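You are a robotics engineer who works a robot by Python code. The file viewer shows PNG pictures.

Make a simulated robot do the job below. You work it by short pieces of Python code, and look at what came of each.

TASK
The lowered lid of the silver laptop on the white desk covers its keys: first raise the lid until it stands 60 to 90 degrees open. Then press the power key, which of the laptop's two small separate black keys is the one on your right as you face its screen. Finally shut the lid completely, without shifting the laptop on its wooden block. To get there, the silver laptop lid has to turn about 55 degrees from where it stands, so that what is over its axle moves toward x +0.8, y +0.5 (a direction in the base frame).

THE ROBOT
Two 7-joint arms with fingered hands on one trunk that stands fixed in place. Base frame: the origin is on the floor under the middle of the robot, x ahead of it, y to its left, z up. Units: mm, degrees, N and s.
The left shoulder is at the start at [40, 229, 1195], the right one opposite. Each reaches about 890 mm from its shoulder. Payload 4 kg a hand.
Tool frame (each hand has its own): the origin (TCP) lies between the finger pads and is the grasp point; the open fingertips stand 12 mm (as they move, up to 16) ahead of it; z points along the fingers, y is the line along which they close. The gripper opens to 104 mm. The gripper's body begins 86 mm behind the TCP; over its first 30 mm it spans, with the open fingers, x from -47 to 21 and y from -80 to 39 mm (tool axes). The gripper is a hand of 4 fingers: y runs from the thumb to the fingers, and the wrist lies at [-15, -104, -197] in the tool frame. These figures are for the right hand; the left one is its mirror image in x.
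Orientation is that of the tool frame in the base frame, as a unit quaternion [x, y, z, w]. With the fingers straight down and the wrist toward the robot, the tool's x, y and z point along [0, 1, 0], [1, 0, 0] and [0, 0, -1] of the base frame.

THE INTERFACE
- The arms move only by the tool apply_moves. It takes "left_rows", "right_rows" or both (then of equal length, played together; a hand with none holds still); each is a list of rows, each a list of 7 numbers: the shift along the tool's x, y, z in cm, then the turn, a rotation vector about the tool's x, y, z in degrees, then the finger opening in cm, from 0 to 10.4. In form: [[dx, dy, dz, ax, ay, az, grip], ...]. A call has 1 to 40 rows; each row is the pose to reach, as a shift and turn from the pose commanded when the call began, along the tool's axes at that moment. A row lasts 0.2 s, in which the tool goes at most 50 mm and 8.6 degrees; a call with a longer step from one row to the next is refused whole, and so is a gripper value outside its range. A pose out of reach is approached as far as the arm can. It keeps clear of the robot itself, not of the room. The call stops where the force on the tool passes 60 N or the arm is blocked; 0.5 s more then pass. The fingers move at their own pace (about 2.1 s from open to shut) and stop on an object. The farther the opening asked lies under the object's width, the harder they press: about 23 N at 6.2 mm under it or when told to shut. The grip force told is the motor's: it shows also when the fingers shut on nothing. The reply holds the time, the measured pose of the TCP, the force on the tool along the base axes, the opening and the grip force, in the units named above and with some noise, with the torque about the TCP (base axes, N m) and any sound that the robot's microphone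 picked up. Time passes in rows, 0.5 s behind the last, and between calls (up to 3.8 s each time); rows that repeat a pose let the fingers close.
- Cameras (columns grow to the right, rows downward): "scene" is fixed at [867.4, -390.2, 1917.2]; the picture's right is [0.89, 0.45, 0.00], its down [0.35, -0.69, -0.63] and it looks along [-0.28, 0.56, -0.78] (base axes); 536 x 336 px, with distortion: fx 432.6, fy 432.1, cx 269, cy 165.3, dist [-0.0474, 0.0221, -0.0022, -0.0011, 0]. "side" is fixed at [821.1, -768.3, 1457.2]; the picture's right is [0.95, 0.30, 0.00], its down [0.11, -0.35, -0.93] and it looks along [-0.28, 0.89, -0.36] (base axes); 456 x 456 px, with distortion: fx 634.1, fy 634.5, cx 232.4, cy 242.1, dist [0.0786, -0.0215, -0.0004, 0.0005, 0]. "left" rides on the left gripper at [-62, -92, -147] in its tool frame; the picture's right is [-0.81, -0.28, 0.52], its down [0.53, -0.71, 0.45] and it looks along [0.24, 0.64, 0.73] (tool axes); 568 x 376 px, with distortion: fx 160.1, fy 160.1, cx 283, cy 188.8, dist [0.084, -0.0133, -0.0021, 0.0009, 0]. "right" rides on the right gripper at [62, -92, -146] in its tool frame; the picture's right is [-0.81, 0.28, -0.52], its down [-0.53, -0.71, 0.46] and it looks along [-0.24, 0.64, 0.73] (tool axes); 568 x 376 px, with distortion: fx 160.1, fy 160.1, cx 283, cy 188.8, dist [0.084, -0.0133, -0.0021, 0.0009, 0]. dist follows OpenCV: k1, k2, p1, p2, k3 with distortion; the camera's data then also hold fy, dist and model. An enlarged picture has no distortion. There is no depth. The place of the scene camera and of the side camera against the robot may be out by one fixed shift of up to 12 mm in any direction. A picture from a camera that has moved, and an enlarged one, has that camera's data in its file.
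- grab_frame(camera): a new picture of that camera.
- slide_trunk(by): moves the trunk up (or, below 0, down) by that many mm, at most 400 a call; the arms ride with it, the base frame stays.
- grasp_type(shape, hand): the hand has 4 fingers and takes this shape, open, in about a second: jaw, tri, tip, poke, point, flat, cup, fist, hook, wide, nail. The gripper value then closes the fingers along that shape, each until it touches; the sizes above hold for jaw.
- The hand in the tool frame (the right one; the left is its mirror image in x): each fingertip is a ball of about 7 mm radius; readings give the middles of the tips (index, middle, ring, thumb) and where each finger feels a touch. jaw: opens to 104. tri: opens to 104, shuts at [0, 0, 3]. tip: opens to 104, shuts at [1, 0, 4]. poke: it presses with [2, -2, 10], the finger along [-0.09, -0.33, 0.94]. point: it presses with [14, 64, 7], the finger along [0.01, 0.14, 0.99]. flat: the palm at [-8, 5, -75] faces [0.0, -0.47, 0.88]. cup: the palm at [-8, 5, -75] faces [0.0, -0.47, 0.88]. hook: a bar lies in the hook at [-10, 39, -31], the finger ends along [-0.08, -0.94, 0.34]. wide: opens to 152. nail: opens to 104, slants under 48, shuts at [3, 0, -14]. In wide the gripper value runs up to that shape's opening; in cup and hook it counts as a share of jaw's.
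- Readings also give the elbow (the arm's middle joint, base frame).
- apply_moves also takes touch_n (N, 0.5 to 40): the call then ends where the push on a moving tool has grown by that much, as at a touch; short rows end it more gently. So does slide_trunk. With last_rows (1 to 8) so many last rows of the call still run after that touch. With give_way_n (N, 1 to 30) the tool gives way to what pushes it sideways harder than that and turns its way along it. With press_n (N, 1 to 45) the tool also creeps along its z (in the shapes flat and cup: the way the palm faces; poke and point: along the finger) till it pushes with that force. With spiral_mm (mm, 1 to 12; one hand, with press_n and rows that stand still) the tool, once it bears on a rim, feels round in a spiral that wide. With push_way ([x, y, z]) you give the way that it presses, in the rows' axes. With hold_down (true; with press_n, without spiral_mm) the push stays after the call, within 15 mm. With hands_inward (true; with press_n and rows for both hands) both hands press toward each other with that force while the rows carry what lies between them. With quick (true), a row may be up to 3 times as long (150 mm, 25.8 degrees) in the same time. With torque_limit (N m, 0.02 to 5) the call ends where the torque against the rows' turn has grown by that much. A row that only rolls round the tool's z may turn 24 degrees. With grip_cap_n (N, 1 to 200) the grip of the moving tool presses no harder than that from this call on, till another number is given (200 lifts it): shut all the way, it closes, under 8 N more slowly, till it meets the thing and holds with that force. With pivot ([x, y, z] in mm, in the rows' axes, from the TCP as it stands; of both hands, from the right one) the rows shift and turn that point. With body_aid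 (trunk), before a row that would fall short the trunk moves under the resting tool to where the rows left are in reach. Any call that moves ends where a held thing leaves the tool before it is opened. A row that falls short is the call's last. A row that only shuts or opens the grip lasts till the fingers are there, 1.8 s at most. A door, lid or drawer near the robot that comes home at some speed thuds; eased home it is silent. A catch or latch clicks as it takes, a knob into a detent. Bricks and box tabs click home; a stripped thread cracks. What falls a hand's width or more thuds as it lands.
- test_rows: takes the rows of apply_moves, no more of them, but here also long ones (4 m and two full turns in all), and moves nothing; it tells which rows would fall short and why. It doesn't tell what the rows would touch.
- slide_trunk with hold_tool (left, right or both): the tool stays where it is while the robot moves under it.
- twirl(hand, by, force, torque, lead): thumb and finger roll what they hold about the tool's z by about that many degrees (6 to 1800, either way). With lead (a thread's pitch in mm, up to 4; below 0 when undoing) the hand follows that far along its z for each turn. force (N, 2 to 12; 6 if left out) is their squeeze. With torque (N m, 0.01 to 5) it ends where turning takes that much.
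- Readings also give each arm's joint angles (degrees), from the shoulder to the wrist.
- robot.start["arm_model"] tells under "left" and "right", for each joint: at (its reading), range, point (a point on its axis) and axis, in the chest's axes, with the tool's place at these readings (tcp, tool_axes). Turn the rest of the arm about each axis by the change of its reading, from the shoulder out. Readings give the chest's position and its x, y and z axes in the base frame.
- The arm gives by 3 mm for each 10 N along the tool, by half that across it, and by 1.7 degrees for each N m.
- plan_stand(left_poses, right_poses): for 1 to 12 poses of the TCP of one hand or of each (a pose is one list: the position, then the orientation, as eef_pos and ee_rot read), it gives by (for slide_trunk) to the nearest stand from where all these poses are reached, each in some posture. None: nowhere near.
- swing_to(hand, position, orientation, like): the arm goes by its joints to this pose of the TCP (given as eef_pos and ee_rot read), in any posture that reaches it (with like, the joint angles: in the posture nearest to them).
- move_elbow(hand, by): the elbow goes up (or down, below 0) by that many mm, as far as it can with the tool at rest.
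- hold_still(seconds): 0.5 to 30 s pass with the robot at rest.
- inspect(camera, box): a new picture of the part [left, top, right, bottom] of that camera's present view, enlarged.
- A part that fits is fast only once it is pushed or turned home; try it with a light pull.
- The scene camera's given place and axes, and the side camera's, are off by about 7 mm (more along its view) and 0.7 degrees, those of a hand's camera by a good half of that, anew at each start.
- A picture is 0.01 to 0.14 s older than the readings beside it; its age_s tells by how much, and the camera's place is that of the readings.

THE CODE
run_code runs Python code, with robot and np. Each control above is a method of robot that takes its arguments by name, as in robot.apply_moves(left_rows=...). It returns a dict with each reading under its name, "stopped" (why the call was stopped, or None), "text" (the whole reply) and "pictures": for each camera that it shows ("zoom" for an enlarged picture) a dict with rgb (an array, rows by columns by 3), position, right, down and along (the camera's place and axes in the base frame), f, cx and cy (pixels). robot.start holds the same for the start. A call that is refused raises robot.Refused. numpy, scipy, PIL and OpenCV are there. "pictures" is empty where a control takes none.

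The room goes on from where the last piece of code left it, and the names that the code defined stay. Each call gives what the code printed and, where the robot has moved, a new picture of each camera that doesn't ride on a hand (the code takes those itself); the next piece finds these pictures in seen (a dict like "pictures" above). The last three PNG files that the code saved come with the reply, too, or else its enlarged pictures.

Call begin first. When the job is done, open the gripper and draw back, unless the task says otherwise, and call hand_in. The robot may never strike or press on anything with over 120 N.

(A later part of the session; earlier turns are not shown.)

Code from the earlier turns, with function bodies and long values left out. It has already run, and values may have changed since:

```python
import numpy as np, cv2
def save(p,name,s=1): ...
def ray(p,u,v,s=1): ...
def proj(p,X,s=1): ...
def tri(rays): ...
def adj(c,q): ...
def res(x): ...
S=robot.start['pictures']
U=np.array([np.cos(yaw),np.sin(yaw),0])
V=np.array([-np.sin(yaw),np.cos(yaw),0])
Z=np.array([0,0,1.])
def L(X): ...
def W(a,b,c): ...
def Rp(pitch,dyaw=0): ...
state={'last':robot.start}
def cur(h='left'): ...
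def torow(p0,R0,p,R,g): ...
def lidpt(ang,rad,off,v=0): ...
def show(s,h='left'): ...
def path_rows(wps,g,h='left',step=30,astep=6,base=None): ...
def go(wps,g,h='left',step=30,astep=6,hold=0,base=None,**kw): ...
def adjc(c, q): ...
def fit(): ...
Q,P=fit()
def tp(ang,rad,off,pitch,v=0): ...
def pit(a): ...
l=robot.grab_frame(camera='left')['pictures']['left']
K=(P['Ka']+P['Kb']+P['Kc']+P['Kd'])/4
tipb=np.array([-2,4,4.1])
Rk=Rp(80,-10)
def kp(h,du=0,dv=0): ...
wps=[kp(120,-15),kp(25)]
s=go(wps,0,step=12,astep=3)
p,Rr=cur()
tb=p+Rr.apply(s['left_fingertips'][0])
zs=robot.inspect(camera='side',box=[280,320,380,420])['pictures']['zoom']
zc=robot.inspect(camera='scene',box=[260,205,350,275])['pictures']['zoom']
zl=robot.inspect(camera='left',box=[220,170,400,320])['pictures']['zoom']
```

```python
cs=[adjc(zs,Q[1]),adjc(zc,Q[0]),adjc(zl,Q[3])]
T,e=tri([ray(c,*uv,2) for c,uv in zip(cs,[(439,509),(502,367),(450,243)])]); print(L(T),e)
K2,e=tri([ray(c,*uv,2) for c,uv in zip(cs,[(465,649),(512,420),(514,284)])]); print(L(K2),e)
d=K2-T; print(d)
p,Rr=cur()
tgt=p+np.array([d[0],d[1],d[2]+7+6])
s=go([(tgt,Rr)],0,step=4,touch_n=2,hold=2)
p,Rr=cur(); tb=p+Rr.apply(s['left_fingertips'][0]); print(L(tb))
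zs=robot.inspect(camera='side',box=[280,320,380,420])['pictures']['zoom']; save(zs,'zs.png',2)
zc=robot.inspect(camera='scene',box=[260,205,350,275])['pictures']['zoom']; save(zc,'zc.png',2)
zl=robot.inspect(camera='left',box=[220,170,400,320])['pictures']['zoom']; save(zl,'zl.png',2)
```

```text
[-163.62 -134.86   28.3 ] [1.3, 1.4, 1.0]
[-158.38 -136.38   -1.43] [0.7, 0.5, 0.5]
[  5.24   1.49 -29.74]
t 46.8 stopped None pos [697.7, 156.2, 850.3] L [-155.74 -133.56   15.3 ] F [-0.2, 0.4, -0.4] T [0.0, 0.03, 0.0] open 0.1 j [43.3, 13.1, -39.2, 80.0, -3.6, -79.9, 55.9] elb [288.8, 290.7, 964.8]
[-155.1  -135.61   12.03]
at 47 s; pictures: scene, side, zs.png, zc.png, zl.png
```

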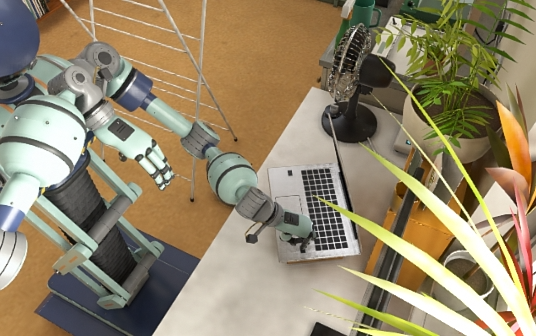

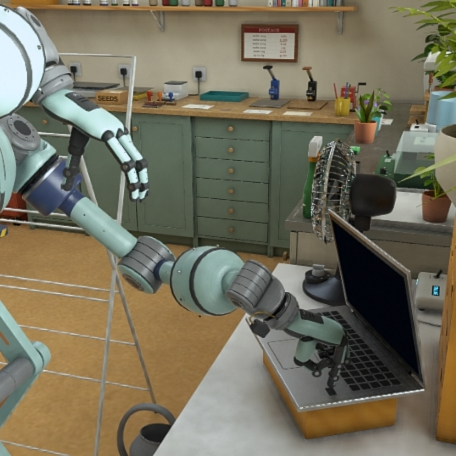

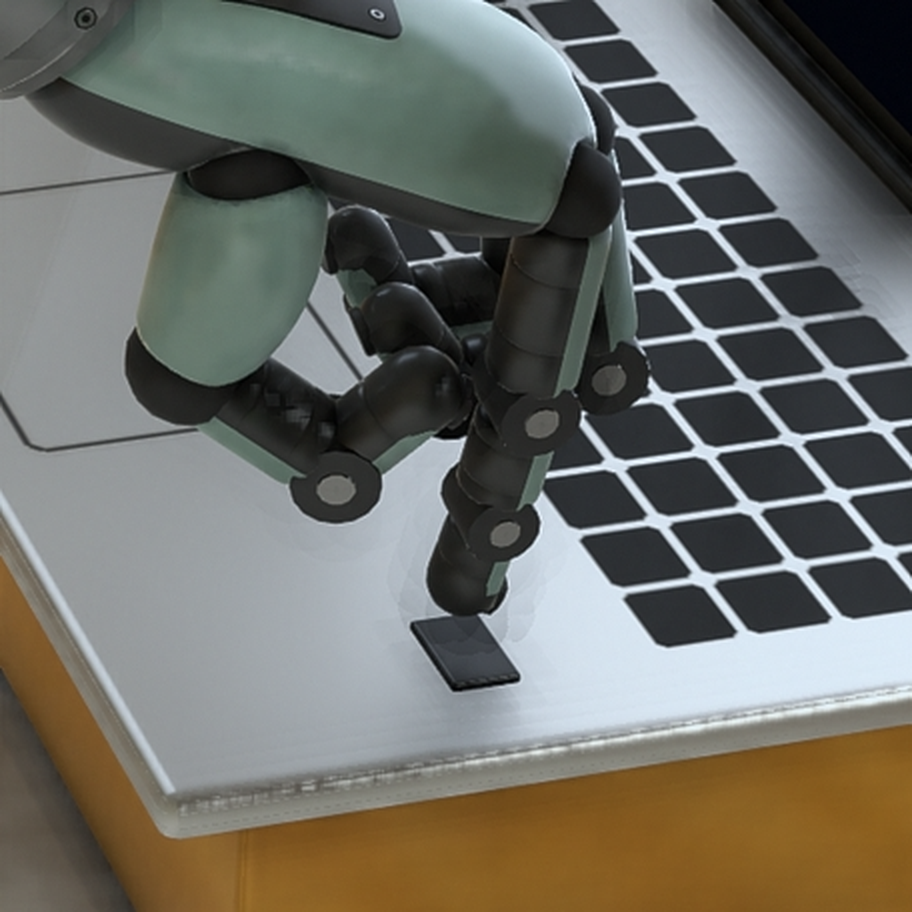

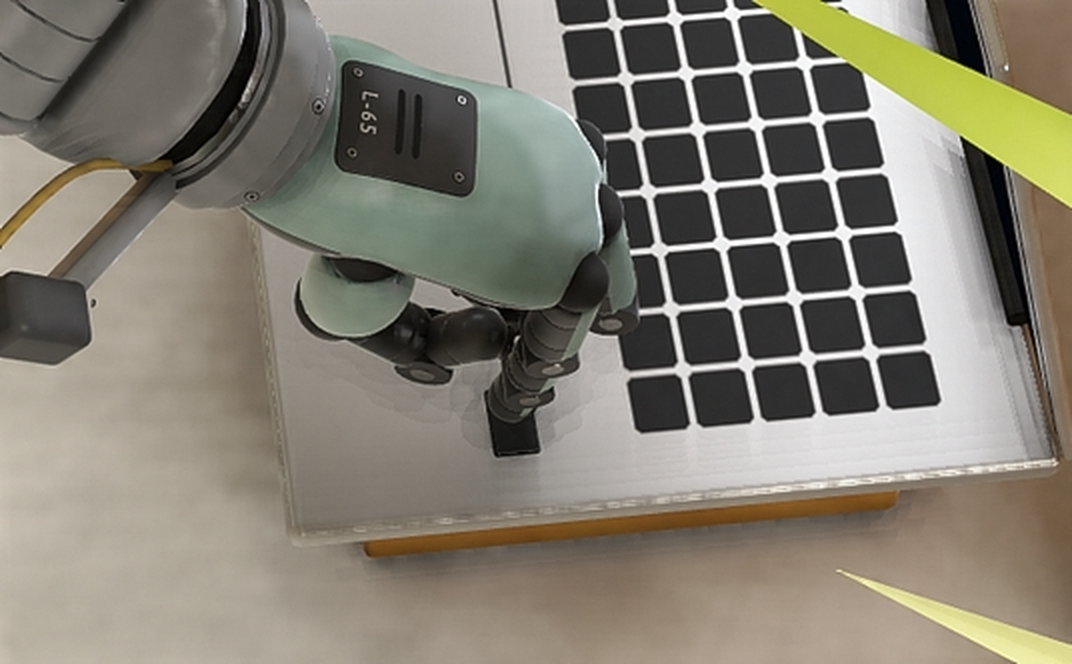

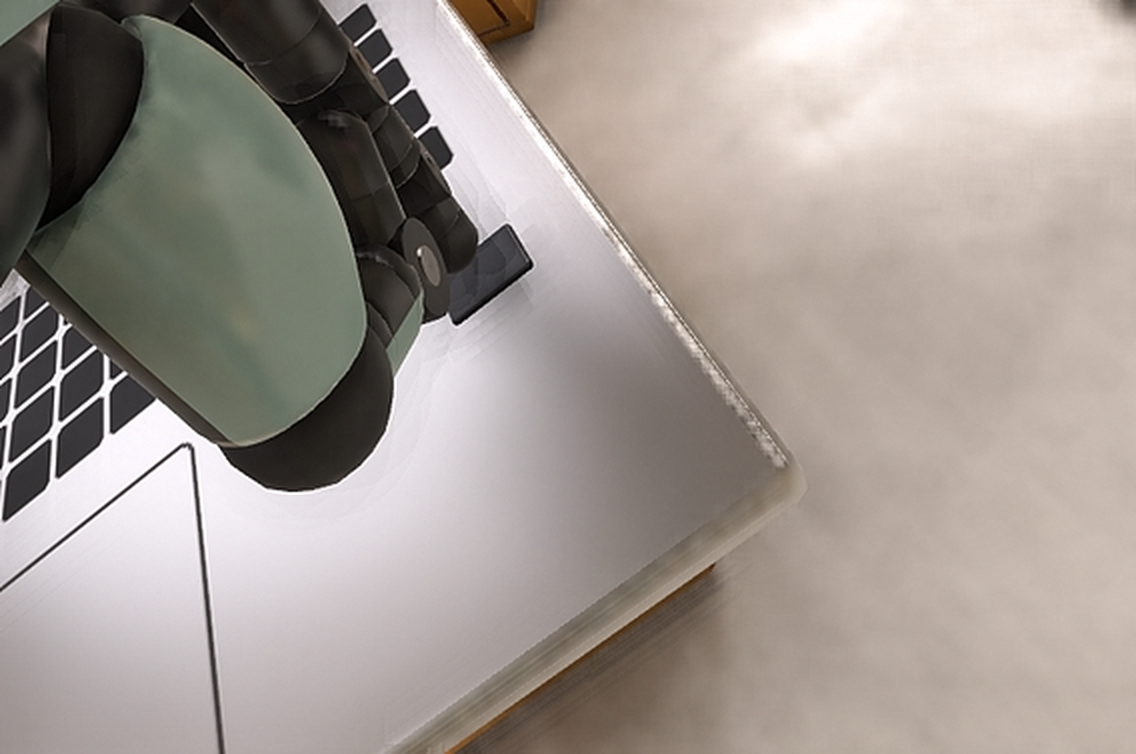

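```python
p,Rr=cur(); ptop=p.copy()
s=go([(p-15*Z,Rr)],0,step=0.8,touch_n=4)
def brief(s): print([x for x in s['text'].split('\n') if not x.startswith('right') and not x.startswith('chest') and not x.startswith('trunk') and 'joint' not in x])
brief(s)
zs=robot.inspect(camera='side',box=[295,355,371,431])['pictures']['zoom']; save(zs,'zs.png',2)
zl=robot.inspect(camera='left',box=[240,190,340,270])['pictures']['zoom']; save(zl,'zl.png',2)
```

```text
t 50.5 stopped stopped in row 16 (left hand): the force on the tool changed by as much as was asked; the commanded pose now lies on the row's line, as far along as the tool got pos [696.3, 156.0, 839.8] L [-157.04 -132.99    4.8 ] F [1.3, 0.4, 2.1] T [0.01, 0.02, 0.0] open 0.1 j [42.7, 12.9, -39.3, 79.2, -4.3, -78.7, 56.3] elb [287.6, 287.3, 961.5]
['time: 50.5', 'left_eef_pos: [696.3, 156.0, 839.8]', 'left_ee_rot: [0.557, 0.826, 0.072, 0.051]', 'left_wrist_force: [1.3, 0.4, 2.1]', 'left_wrist_torque: [0.01, 0.02, 0.0]', 'left_opening: 0.1', 'left_grip_force: 0.1', 'left_shape: poke', 'left_fingertips: [[-1.9, 0.4, 3.4], [9.5, -4.1, -46.8], [24.6, -6.8, -55.1], [-6.3, -3.0, -40.9]]', 'left_touch: [[-4.7, 3.5, 11.3], -, -, -]', 'left_elbow: [287.6, 287.3, 961.5]', 'heard: click', "stopped in row 16 (left hand): the force on the tool changed by as much as was asked; the commanded pose now lies on the row's line, as far along as the tool got"]
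at 51 s; pictures: scene, side, zs.png, zl.png
```

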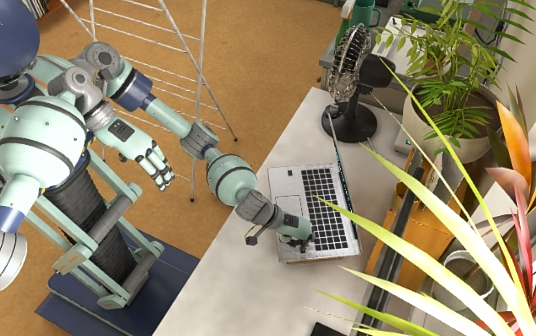

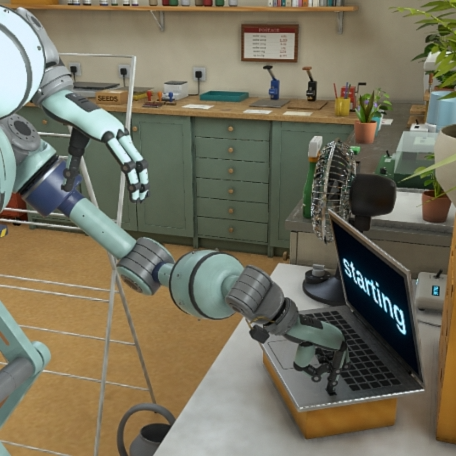

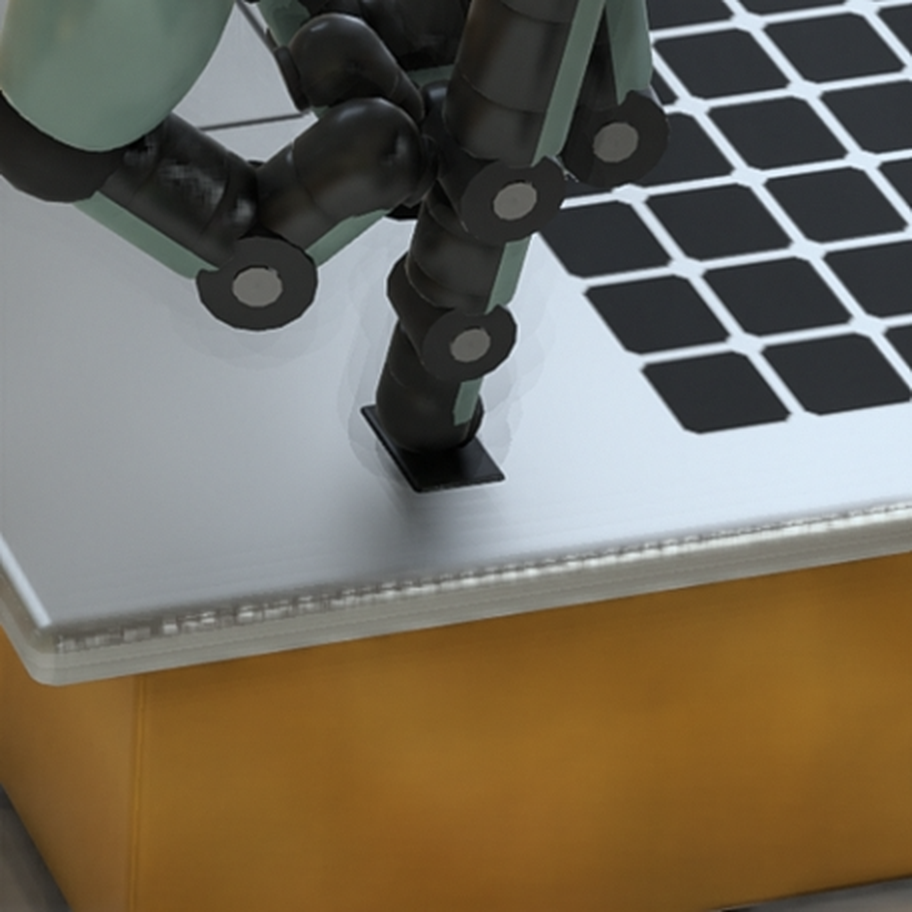

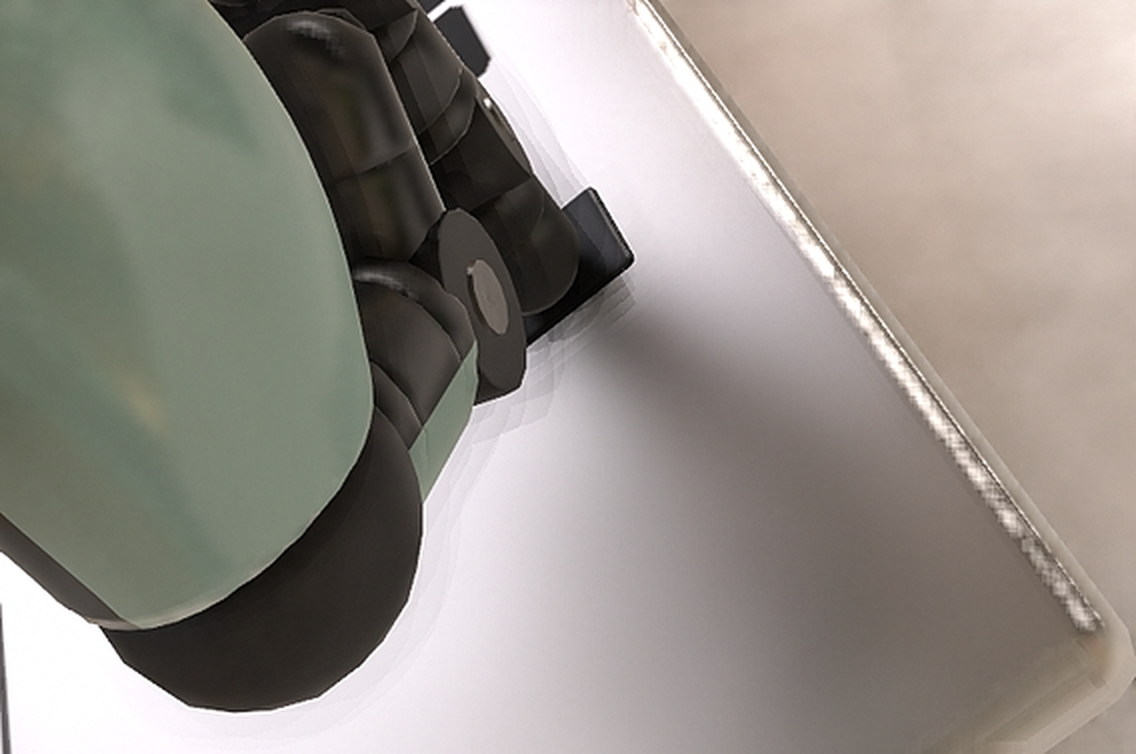

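```python
p,Rr=cur()
s=go([(p+25*Z,Rr),(p+120*Z-15*U,Rr)],0,step=12); brief(s)
for a in [(315,196),(358,143),(380,58),(338,266),(313,290)]:
    for b in [(400,182),(410,211),(418,175)]:
        X,e=tri([ray(adjc(S['scene'],Q[0]),*a),ray(adjc(S['side'],Q[1]),*b)])
        if e[0]<25: print(a,b,X,e)
G=8.0
fing=np.array([5,47,4.])
def fp(ang,rad,off,pitch,v=0):
    R=Rp(pitch); return (lidpt(ang,rad,off,v)-R.apply(fing),R)
for pc in (75,80,85,90):
    wps=[(W(-170,-40,200),Rp(75,-5)),(W(-150,0,280),Rp(pc)),fp(76,275,35,pc),fp(76,205,30,pc)]+[fp(a,203,10,pc) for a in (70,55,40,20,0)]
    print(pc,robot.test_rows(left_rows=path_rows(wps,G,step=45,astep=8))['text'][:330])
```

```text
t 53.4 stopped None pos [682.5, 147.5, 960.0] L [-173.24 -132.89  125.  ] F [-0.6, -0.7, 0.2] T [0.01, 0.04, 0.01] open 0.1 j [50.1, 12.7, -36.6, 89.8, -0.1, -95.1, 51.0] elb [315.6, 286.5, 996.5]
['time: 53.4', 'left_eef_pos: [682.5, 147.5, 960.0]', 'left_ee_rot: [0.556, 0.826, 0.072, 0.049]', 'left_wrist_force: [-0.6, -0.7, 0.2]', 'left_wrist_torque: [0.01, 0.04, 0.01]', 'left_opening: 0.1', 'left_grip_force: 0.0', 'left_shape: poke', 'left_fingertips: [[-3.7, -0.8, 3.3], [9.5, -4.1, -46.8], [24.6, -6.8, -55.1], [-6.3, -3.0, -40.9]]', 'left_elbow: [315.6, 286.5, 996.5]']
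(315, 196) (400, 182) [ 759.49   64.29 1232.39] [23.0, 23.0]
(358, 143) (400, 182) [ 763.05  288.48 1167.4 ] [7.9, 7.9]
(358, 143) (410, 211) [ 767.86  342.25 1104.67] [22.1, 22.1]
(358, 143) (418, 175) [ 778.67  265.91 1189.5 ] [20.1, 20.1]
(338, 266) (400, 182) [ 808.49  -63.24 1262.31] [20.1, 20.1]
(338, 266) (410, 211) [ 813.79  -43.63 1223.8 ] [12.4, 12.4]
(338, 266) (418, 175) [ 817.83  -67.84 1272.74] [11.3, 11.3]
(313, 290) (400, 182) [ 800.58 -125.08 1279.27] [9.1, 9.1]
(313, 290) (410, 211) [ 805.04 -111.44 1246.03] [1.6, 1.6]
(313, 290) (418, 175) [ 809.3  -129.18 1289.27] [1.3, 1.3]
75 every row is in reach
left fingertips at the last pose, as now bent (base frame): [[554.0, 214.0, 834.0], [533.0, 216.0, 881.0], [520.0, 226.0, 888.0], [543.0, 204.0, 876.0]]
80 every row is in reach
left fingertips at the last pose, as now bent (base frame): [[553.0, 214.0, 838.0], [536.0, 217.0, 887.0], [524.0, 229.0, 894.0], [546.0, 206.0, 881.0]]
85 every row is in reach
left fingertips at the last pose, as now bent (base frame): [[553.0, 214.0, 842.0], [539.0, 219.0, 892.0], [528.0, 231.0, 899.0], [548.0, 207.0, 886.0]]
90 every row is in reach
left fingertips at the last pose, as now bent (base frame): [[553.0, 214.0, 846.0], [543.0, 222.0, 896.0], [532.0, 234.0, 904.0], [551.0, 209.0, 890.0]]
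at 53 s; pictures: scene, side
```

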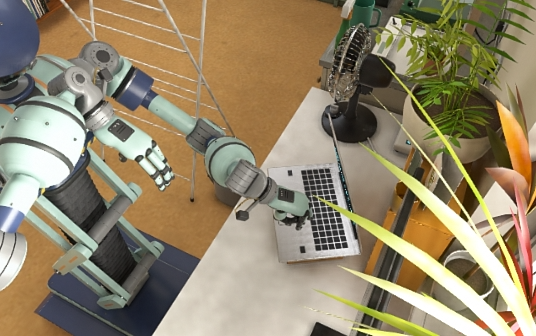

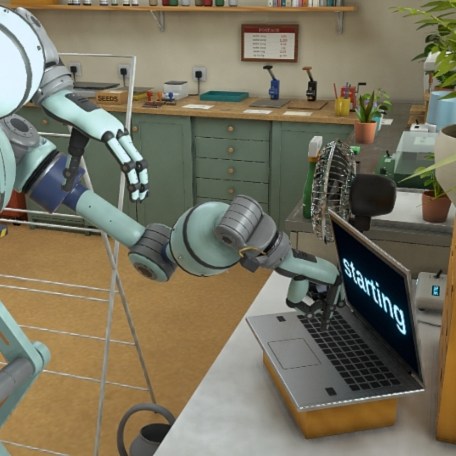

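```python
s=go([(W(-180,-40,210),Rp(75,-5)),(W(-170,0,285),Rp(85))],0,step=15,astep=3); brief(s)
s=robot.grasp_type(shape='jaw',hand='left'); state['last']=s
p,Rr=cur()
s=go([(p,Rr)],G,hold=5); brief(s)
l=robot.grab_frame(camera='left')['pictures']['left']; save(l,'l.png',2)
r=robot.grab_frame(camera='right')['pictures']['right']; save(r,'r.png',2)
zs=robot.inspect(camera='side',box=[180,70,456,346])['pictures']['zoom']; save(zs,'zs.png',2)
```

```text
t 56.8 stopped None pos [616.2, 261.7, 1121.2] L [-168.95   -0.91  286.2 ] F [0.1, 0.0, 0.9] T [0.0, 0.04, -0.01] open 0.1 j [71.1, 33.5, -40.8, 101.8, 29.5, -117.5, 60.5] elb [330.3, 400.8, 1118.3]
['time: 56.8', 'left_eef_pos: [616.2, 261.7, 1121.2]', 'left_ee_rot: [0.484, 0.874, 0.038, 0.022]', 'left_wrist_force: [0.1, 0.0, 0.9]', 'left_wrist_torque: [0.0, 0.04, -0.01]', 'left_opening: 0.1', 'left_grip_force: 0.1', 'left_shape: poke', 'left_fingertips: [[-3.7, -0.8, 3.3], [9.5, -4.1, -46.8], [24.6, -6.8, -55.1], [-6.3, -3.0, -40.9]]', 'left_elbow: [330.3, 400.8, 1118.3]']
t 59.6 stopped None pos [616.4, 262.9, 1121.4] L [-168.15    0.01  286.4 ] F [-0.4, -1.0, -0.1] T [0.02, 0.01, 0.0] open 80.2 j [71.1, 33.5, -40.7, 101.7, 29.4, -117.4, 60.4] elb [329.9, 402.1, 1117.3]
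['time: 59.6', 'left_eef_pos: [616.4, 262.9, 1121.4]', 'left_ee_rot: [0.485, 0.873, 0.039, 0.023]', 'left_wrist_force: [-0.4, -1.0, -0.1]', 'left_mean force: [-0.08, -0.13, -0.2]', 'left_wrist_torque: [0.02, 0.01, 0.0]', 'left_opening: 80.2', 'left_grip_force: 0.1', 'left_shape: jaw', 'left_fingertips: [[-6.3, 46.7, 4.2], [11.0, 47.4, 3.5], [26.8, 48.2, 0.0], [-0.3, -47.8, 2.9]]', 'left_elbow: [329.9, 402.1, 1117.3]']
at 60 s; pictures: scene, side, l.png, r.png, zs.png
```

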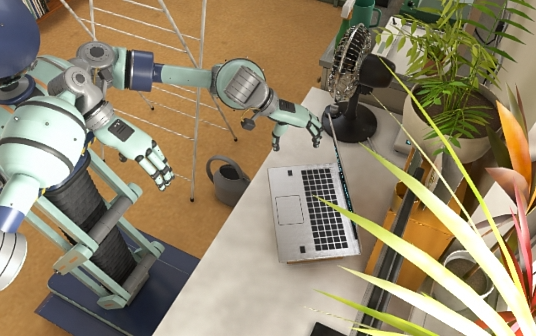

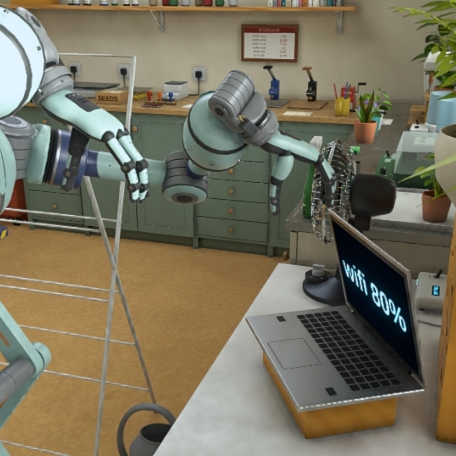

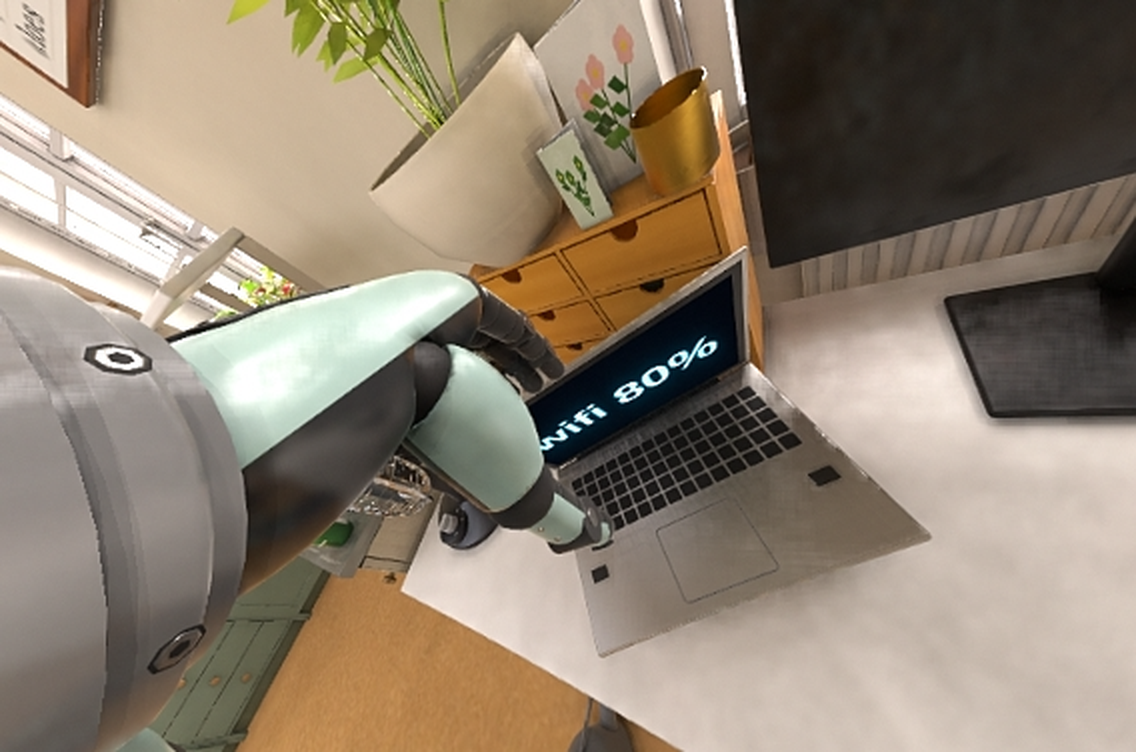

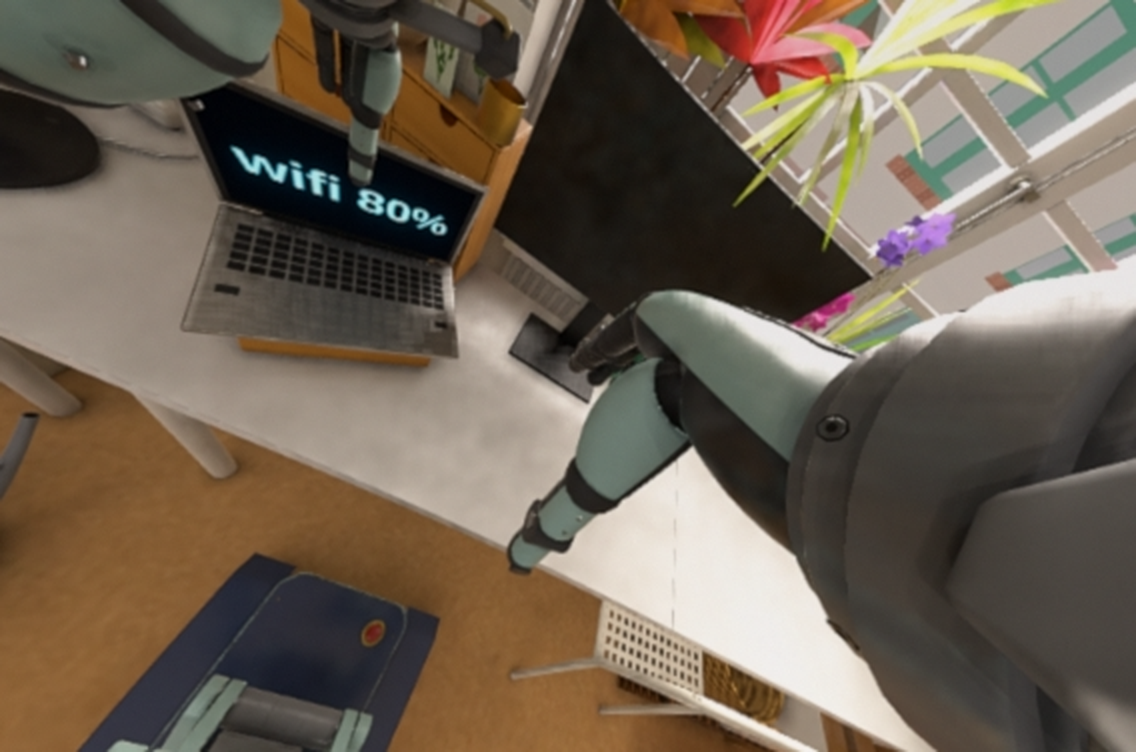

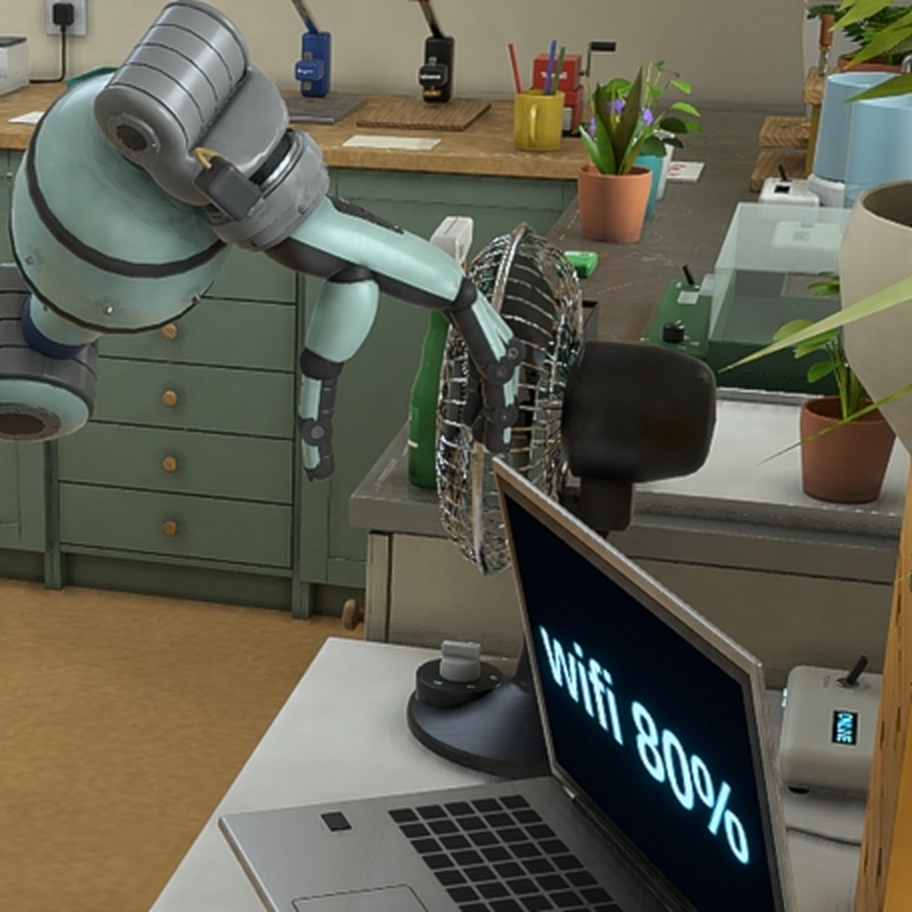

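```python
s=go([fp(76,275,32,85,-3)],G,step=12,touch_n=4)
s=go([fp(76,207,30,85,-3)],G,step=6,touch_n=3)
if not s['stopped']:
    s=go([fp(76,207,4,85,-3)],G,step=1.5,touch_n=1.5); brief(s)
p,Rr=cur(); d=L(p+Rr.apply(fing)); print(d,np.hypot(d[0],d[2]),np.degrees(np.arctan2(d[2],-d[0])))
zs=robot.inspect(camera='side',box=[180,160,456,436])['pictures']['zoom']; save(zs,'zs.png',2)
```

```text
t 63.7 stopped None pos [693.2, 301.3, 1108.5] L [-82.67  -8.13 273.5 ] F [0.1, -0.4, -0.6] T [0.03, -0.01, -0.02] open 80.2 j [74.1, 31.7, -43.1, 82.8, 27.2, -103.2, 53.0] elb [338.9, 393.0, 1134.5]
t 67.2 stopped None pos [703.8, 309.4, 1042.2] L [-69.39  -6.88 207.2 ] F [1.1, -0.6, -0.2] T [0.0, 0.01, -0.01] open 80.2 j [67.5, 32.5, -43.5, 81.9, 24.8, -96.3, 54.5] elb [326.5, 396.6, 1098.5]
t 70.2 stopped stopped in row 13 (left hand): the force on the tool changed by as much as was asked; the commanded pose now lies on the row's line, as far along as the tool got pos [691.9, 298.6, 1038.4] L [-85.2   -9.73 203.4 ] F [2.1, 1.3, 0.6] T [0.01, -0.01, 0.0] open 79.7 j [66.1, 32.9, -43.3, 85.7, 24.5, -98.5, 56.2] elb [323.3, 397.5, 1094.7]
['time: 70.2', 'left_eef_pos: [691.9, 298.6, 1038.4]', 'left_ee_rot: [0.484, 0.874, 0.038, 0.021]', 'left_wrist_force: [2.1, 1.3, 0.6]', 'left_wrist_torque: [0.01, -0.01, 0.0]', 'left_opening: 79.7', 'left_grip_force: 0.0', 'left_shape: jaw', 'left_fingertips: [[-6.3, 46.7, 4.2], [11.0, 47.7, 4.0], [26.8, 48.2, 0.0], [-0.3, -47.8, 2.9]]', 'left_touch: [[-5.8, 40.5, 4.8], [10.9, 41.2, 4.5], -, -]', 'left_elbow: [323.3, 397.5, 1094.7]', "stopped in row 13 (left hand): the force on the tool changed by as much as was asked; the commanded pose now lies on the row's line, as far along as the tool got"]
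[-38.04  -4.69 203.49] 207.01698309855425 79.41268182644168
at 70 s; pictures: scene, side, zs.png
```

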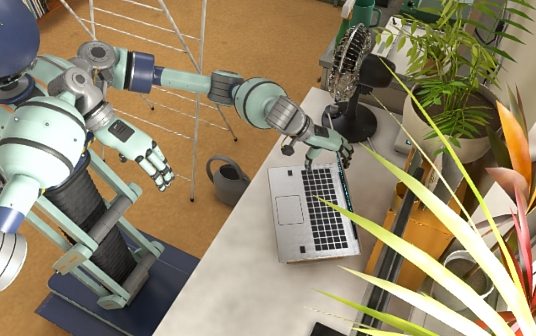

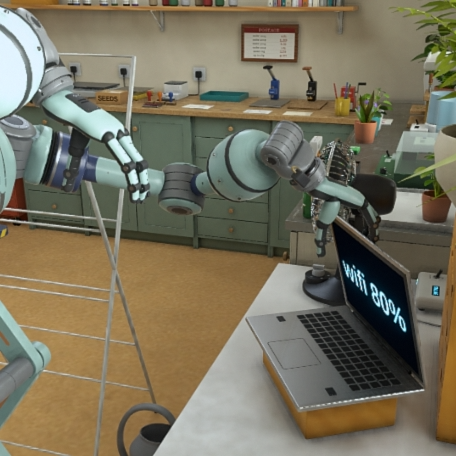

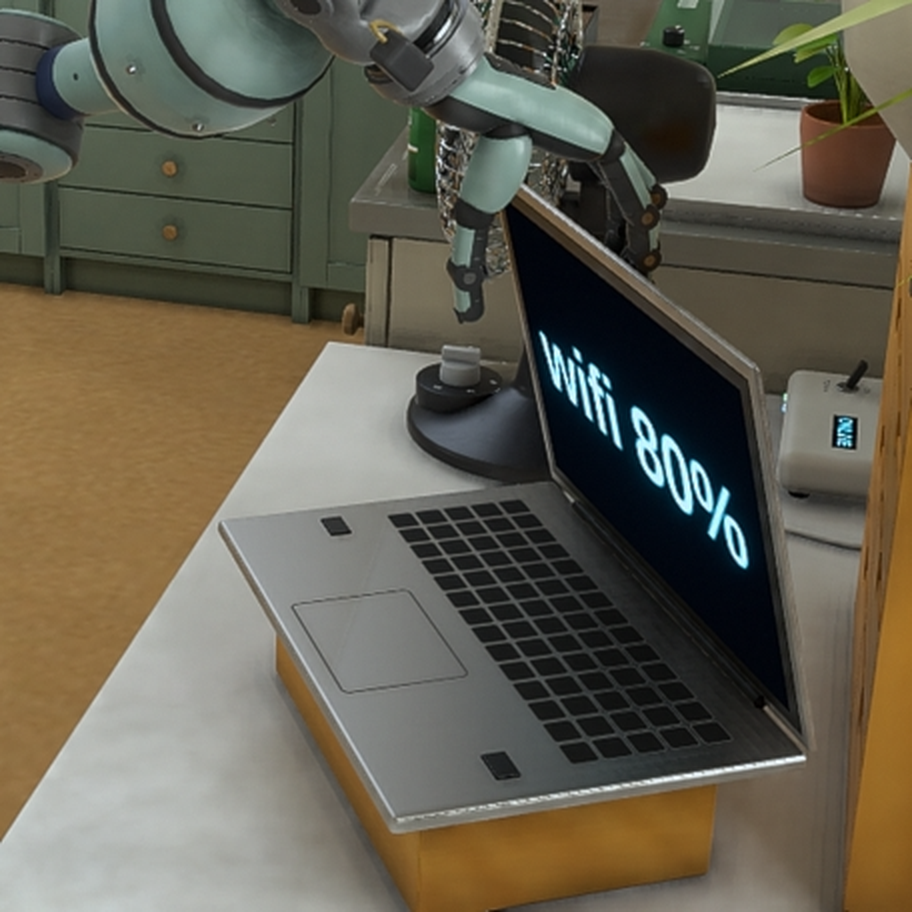

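```python
def cp(a): return fp(a,206.5-(76-a)*0.13,12,85,-3)
s=go([cp(a) for a in np.arange(75,44.5,-1.0)],G,step=10,touch_n=5,hold=2); brief(s)
zs=robot.inspect(camera='side',box=[180,196,440,456])['pictures']['zoom']; save(zs,'zs.png',2)
for k in ('BL','BR','BkR'): print(k,proj(adjc(zs,Q[1]),P[k],2))
```

```text
t 77.0 stopped None pos [610.2, 249.9, 989.6] L [-180.29   -7.73  154.6 ] F [0.2, 0.4, 0.1] T [0.03, -0.07, -0.04] open 80.1 j [54.7, 35.0, -43.9, 106.7, 21.2, -107.7, 67.3] elb [292.5, 410.1, 1041.3]
['time: 77.0', 'left_eef_pos: [610.2, 249.9, 989.6]', 'left_ee_rot: [0.485, 0.873, 0.038, 0.022]', 'left_wrist_force: [0.2, 0.4, 0.1]', 'left_mean force: [0.51, 0.2, 0.63]', 'left_wrist_torque: [0.03, -0.07, -0.04]', 'left_opening: 80.1', 'left_grip_force: 0.1', 'left_shape: jaw', 'left_fingertips: [[-6.3, 46.7, 4.2], [10.7, 47.1, 4.3], [26.8, 48.2, 0.0], [-0.3, -47.8, 2.9]]', 'left_touch: [[-6.2, 41.3, 7.7], [10.6, 42.2, 7.2], -, -]', 'left_elbow: [292.5, 410.1, 1041.3]']
BL [230.73 429.06]
BR [416.76 747.25]
BkR [855.13 677.84]
at 77 s; pictures: scene, side, zs.png
```

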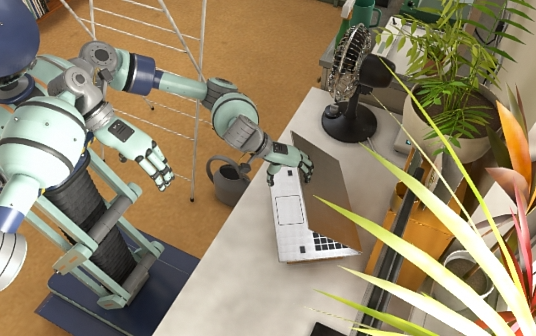

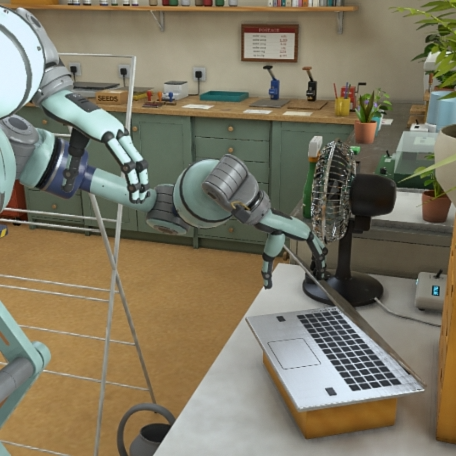

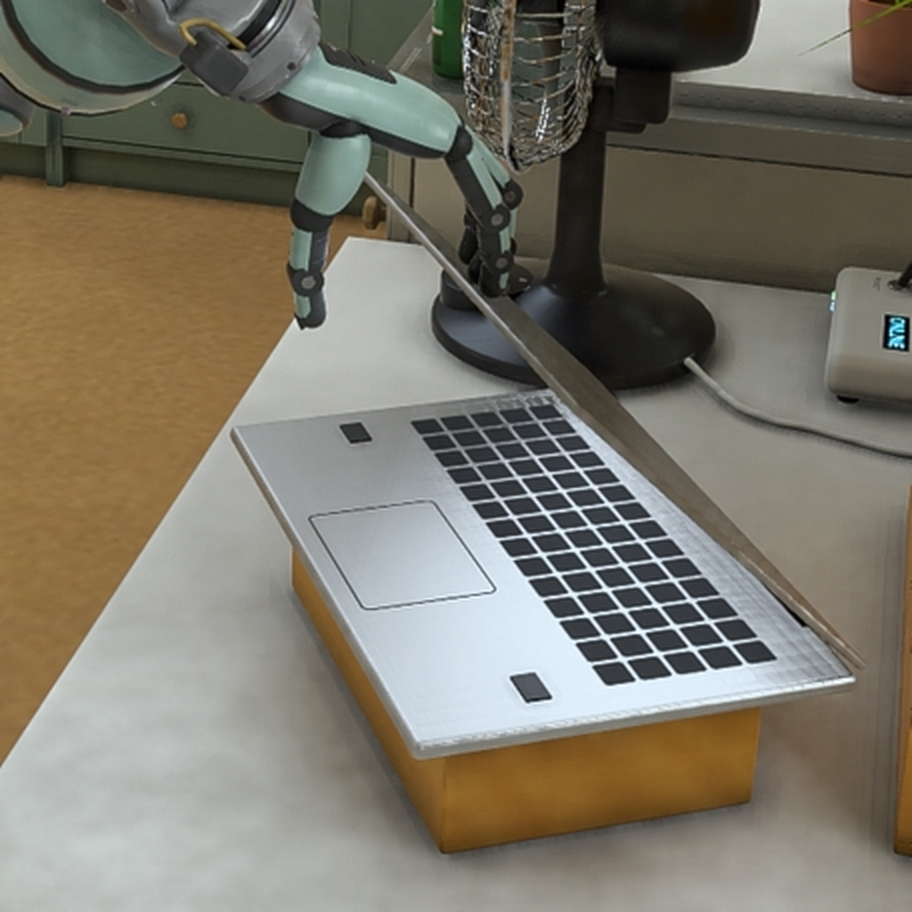

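```python
s=go([cp(a) for a in np.arange(44,5.5,-1.0)],G,step=10,touch_n=4); brief(s)
zs=robot.inspect(camera='side',box=[180,196,440,456])['pictures']['zoom']; save(zs,'zs.png',2)
l=robot.grab_frame(camera='left')['pictures']['left']; save(l,'l.png',2)
```

```text
t 85.4 stopped None pos [555.2, 216.1, 864.6] L [-244.85   -7.25   29.6 ] F [-0.3, -0.4, -0.3] T [0.0, -0.03, 0.03] open 79.3 j [40.7, 35.9, -51.5, 112.5, 11.5, -101.8, 78.6] elb [245.8, 413.4, 984.5]
['time: 85.4', 'left_eef_pos: [555.2, 216.1, 864.6]', 'left_ee_rot: [0.485, 0.873, 0.037, 0.021]', 'left_wrist_force: [-0.3, -0.4, -0.3]', 'left_wrist_torque: [0.0, -0.03, 0.03]', 'left_opening: 79.3', 'left_grip_force: 0.1', 'left_shape: jaw', 'left_fingertips: [[-6.8, 47.0, 4.0], [12.1, 46.5, 2.8], [26.8, 48.2, 0.0], [-0.3, -47.8, 2.9]]', 'left_elbow: [245.8, 413.4, 984.5]']
at 85 s; pictures: scene, side, zs.png, l.png
```

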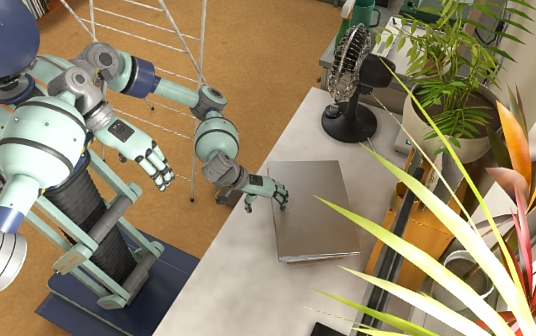

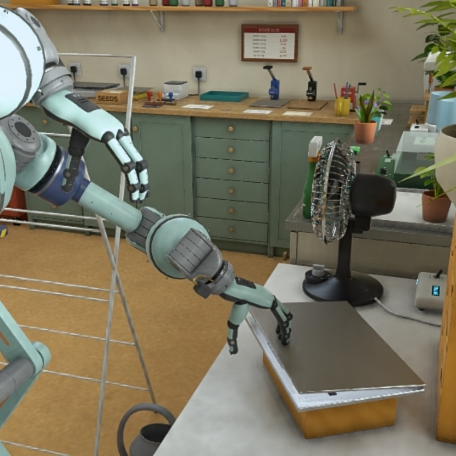

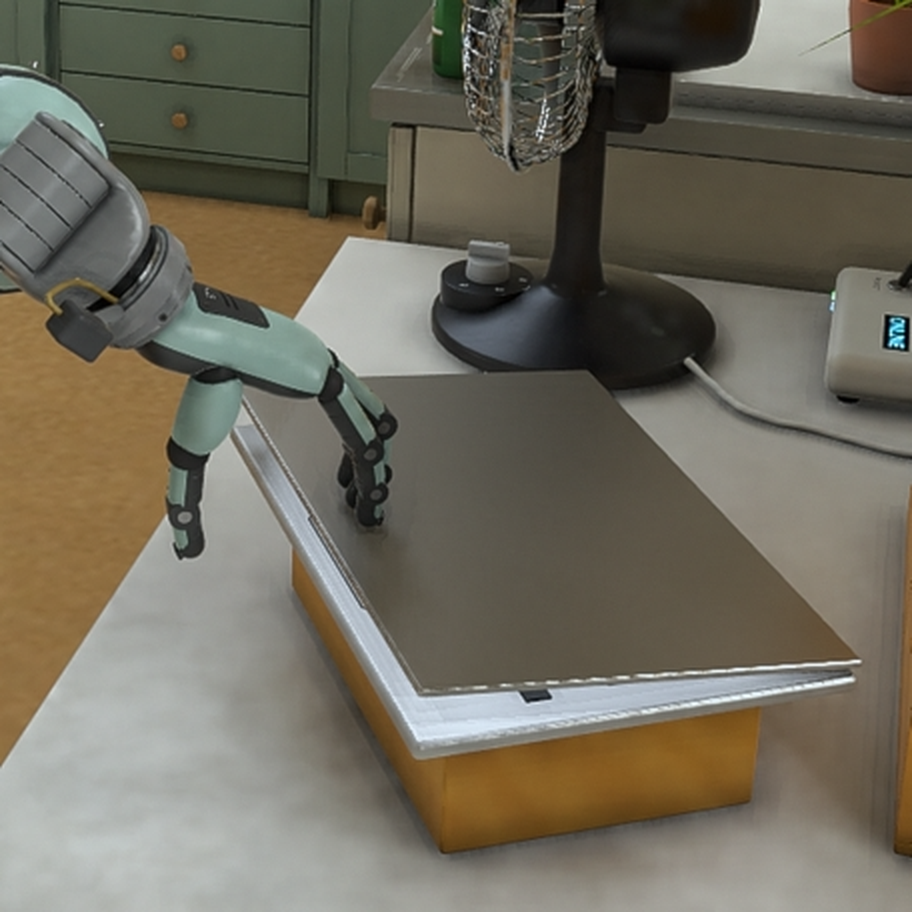

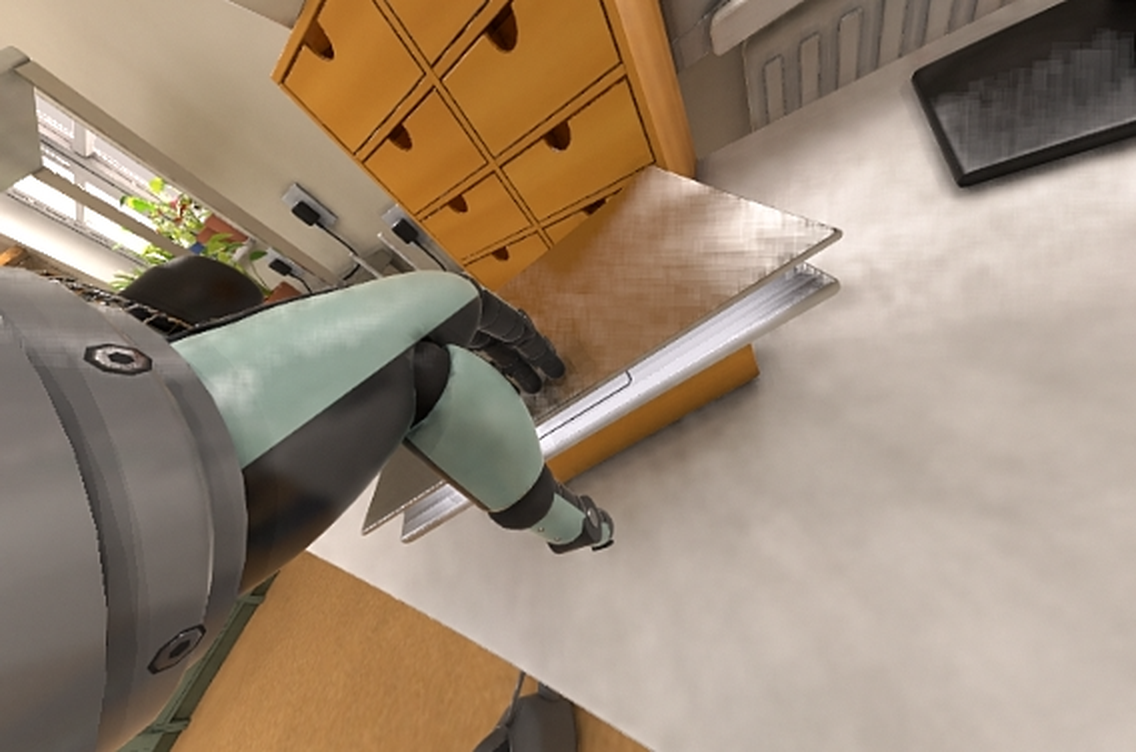

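```python
p,Rr=cur()
s=go([(p-32*Z,Rr)],G,step=1.0,touch_n=4); brief(s)
p,Rr=cur(); print(L(p+Rr.apply(fing)))
zs=robot.inspect(camera='side',box=[280,330,440,456])['pictures']['zoom']; save(zs,'zs.png',2)
zl=robot.inspect(camera='left',box=[270,60,450,260])['pictures']['zoom']; save(zl,'zl.png',2)
```

```text
t 90.7 stopped stopped in row 24 (left hand): the force on the tool changed by as much as was asked; the commanded pose now lies on the row's line, as far along as the tool got pos [555.4, 217.8, 846.7] L [-243.78   -5.92   11.7 ] F [0.3, -0.2, 0.6] T [0.03, -0.04, -0.02] open 79.4 j [39.1, 35.7, -52.2, 111.1, 9.7, -99.8, 79.3] elb [240.5, 408.5, 979.0]
['time: 90.7', 'left_eef_pos: [555.4, 217.8, 846.7]', 'left_ee_rot: [0.483, 0.874, 0.04, 0.021]', 'left_wrist_force: [0.3, -0.2, 0.6]', 'left_wrist_torque: [0.03, -0.04, -0.02]', 'left_opening: 79.4', 'left_grip_force: 0.0', 'left_shape: jaw', 'left_fingertips: [[-6.8, 47.0, 4.0], [11.1, 47.5, 4.1], [26.8, 48.2, 0.0], [-0.3, -47.8, 2.9]]', 'left_touch: [-, [7.8, 48.6, 12.2], -, -]', 'left_elbow: [240.5, 408.5, 979.0]', "stopped in row 24 (left hand): the force on the tool changed by as much as was asked; the commanded pose now lies on the row's line, as far along as the tool got"]
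[-196.62   -0.79   11.97]
at 91 s; pictures: scene, side, zs.png, zl.png
```

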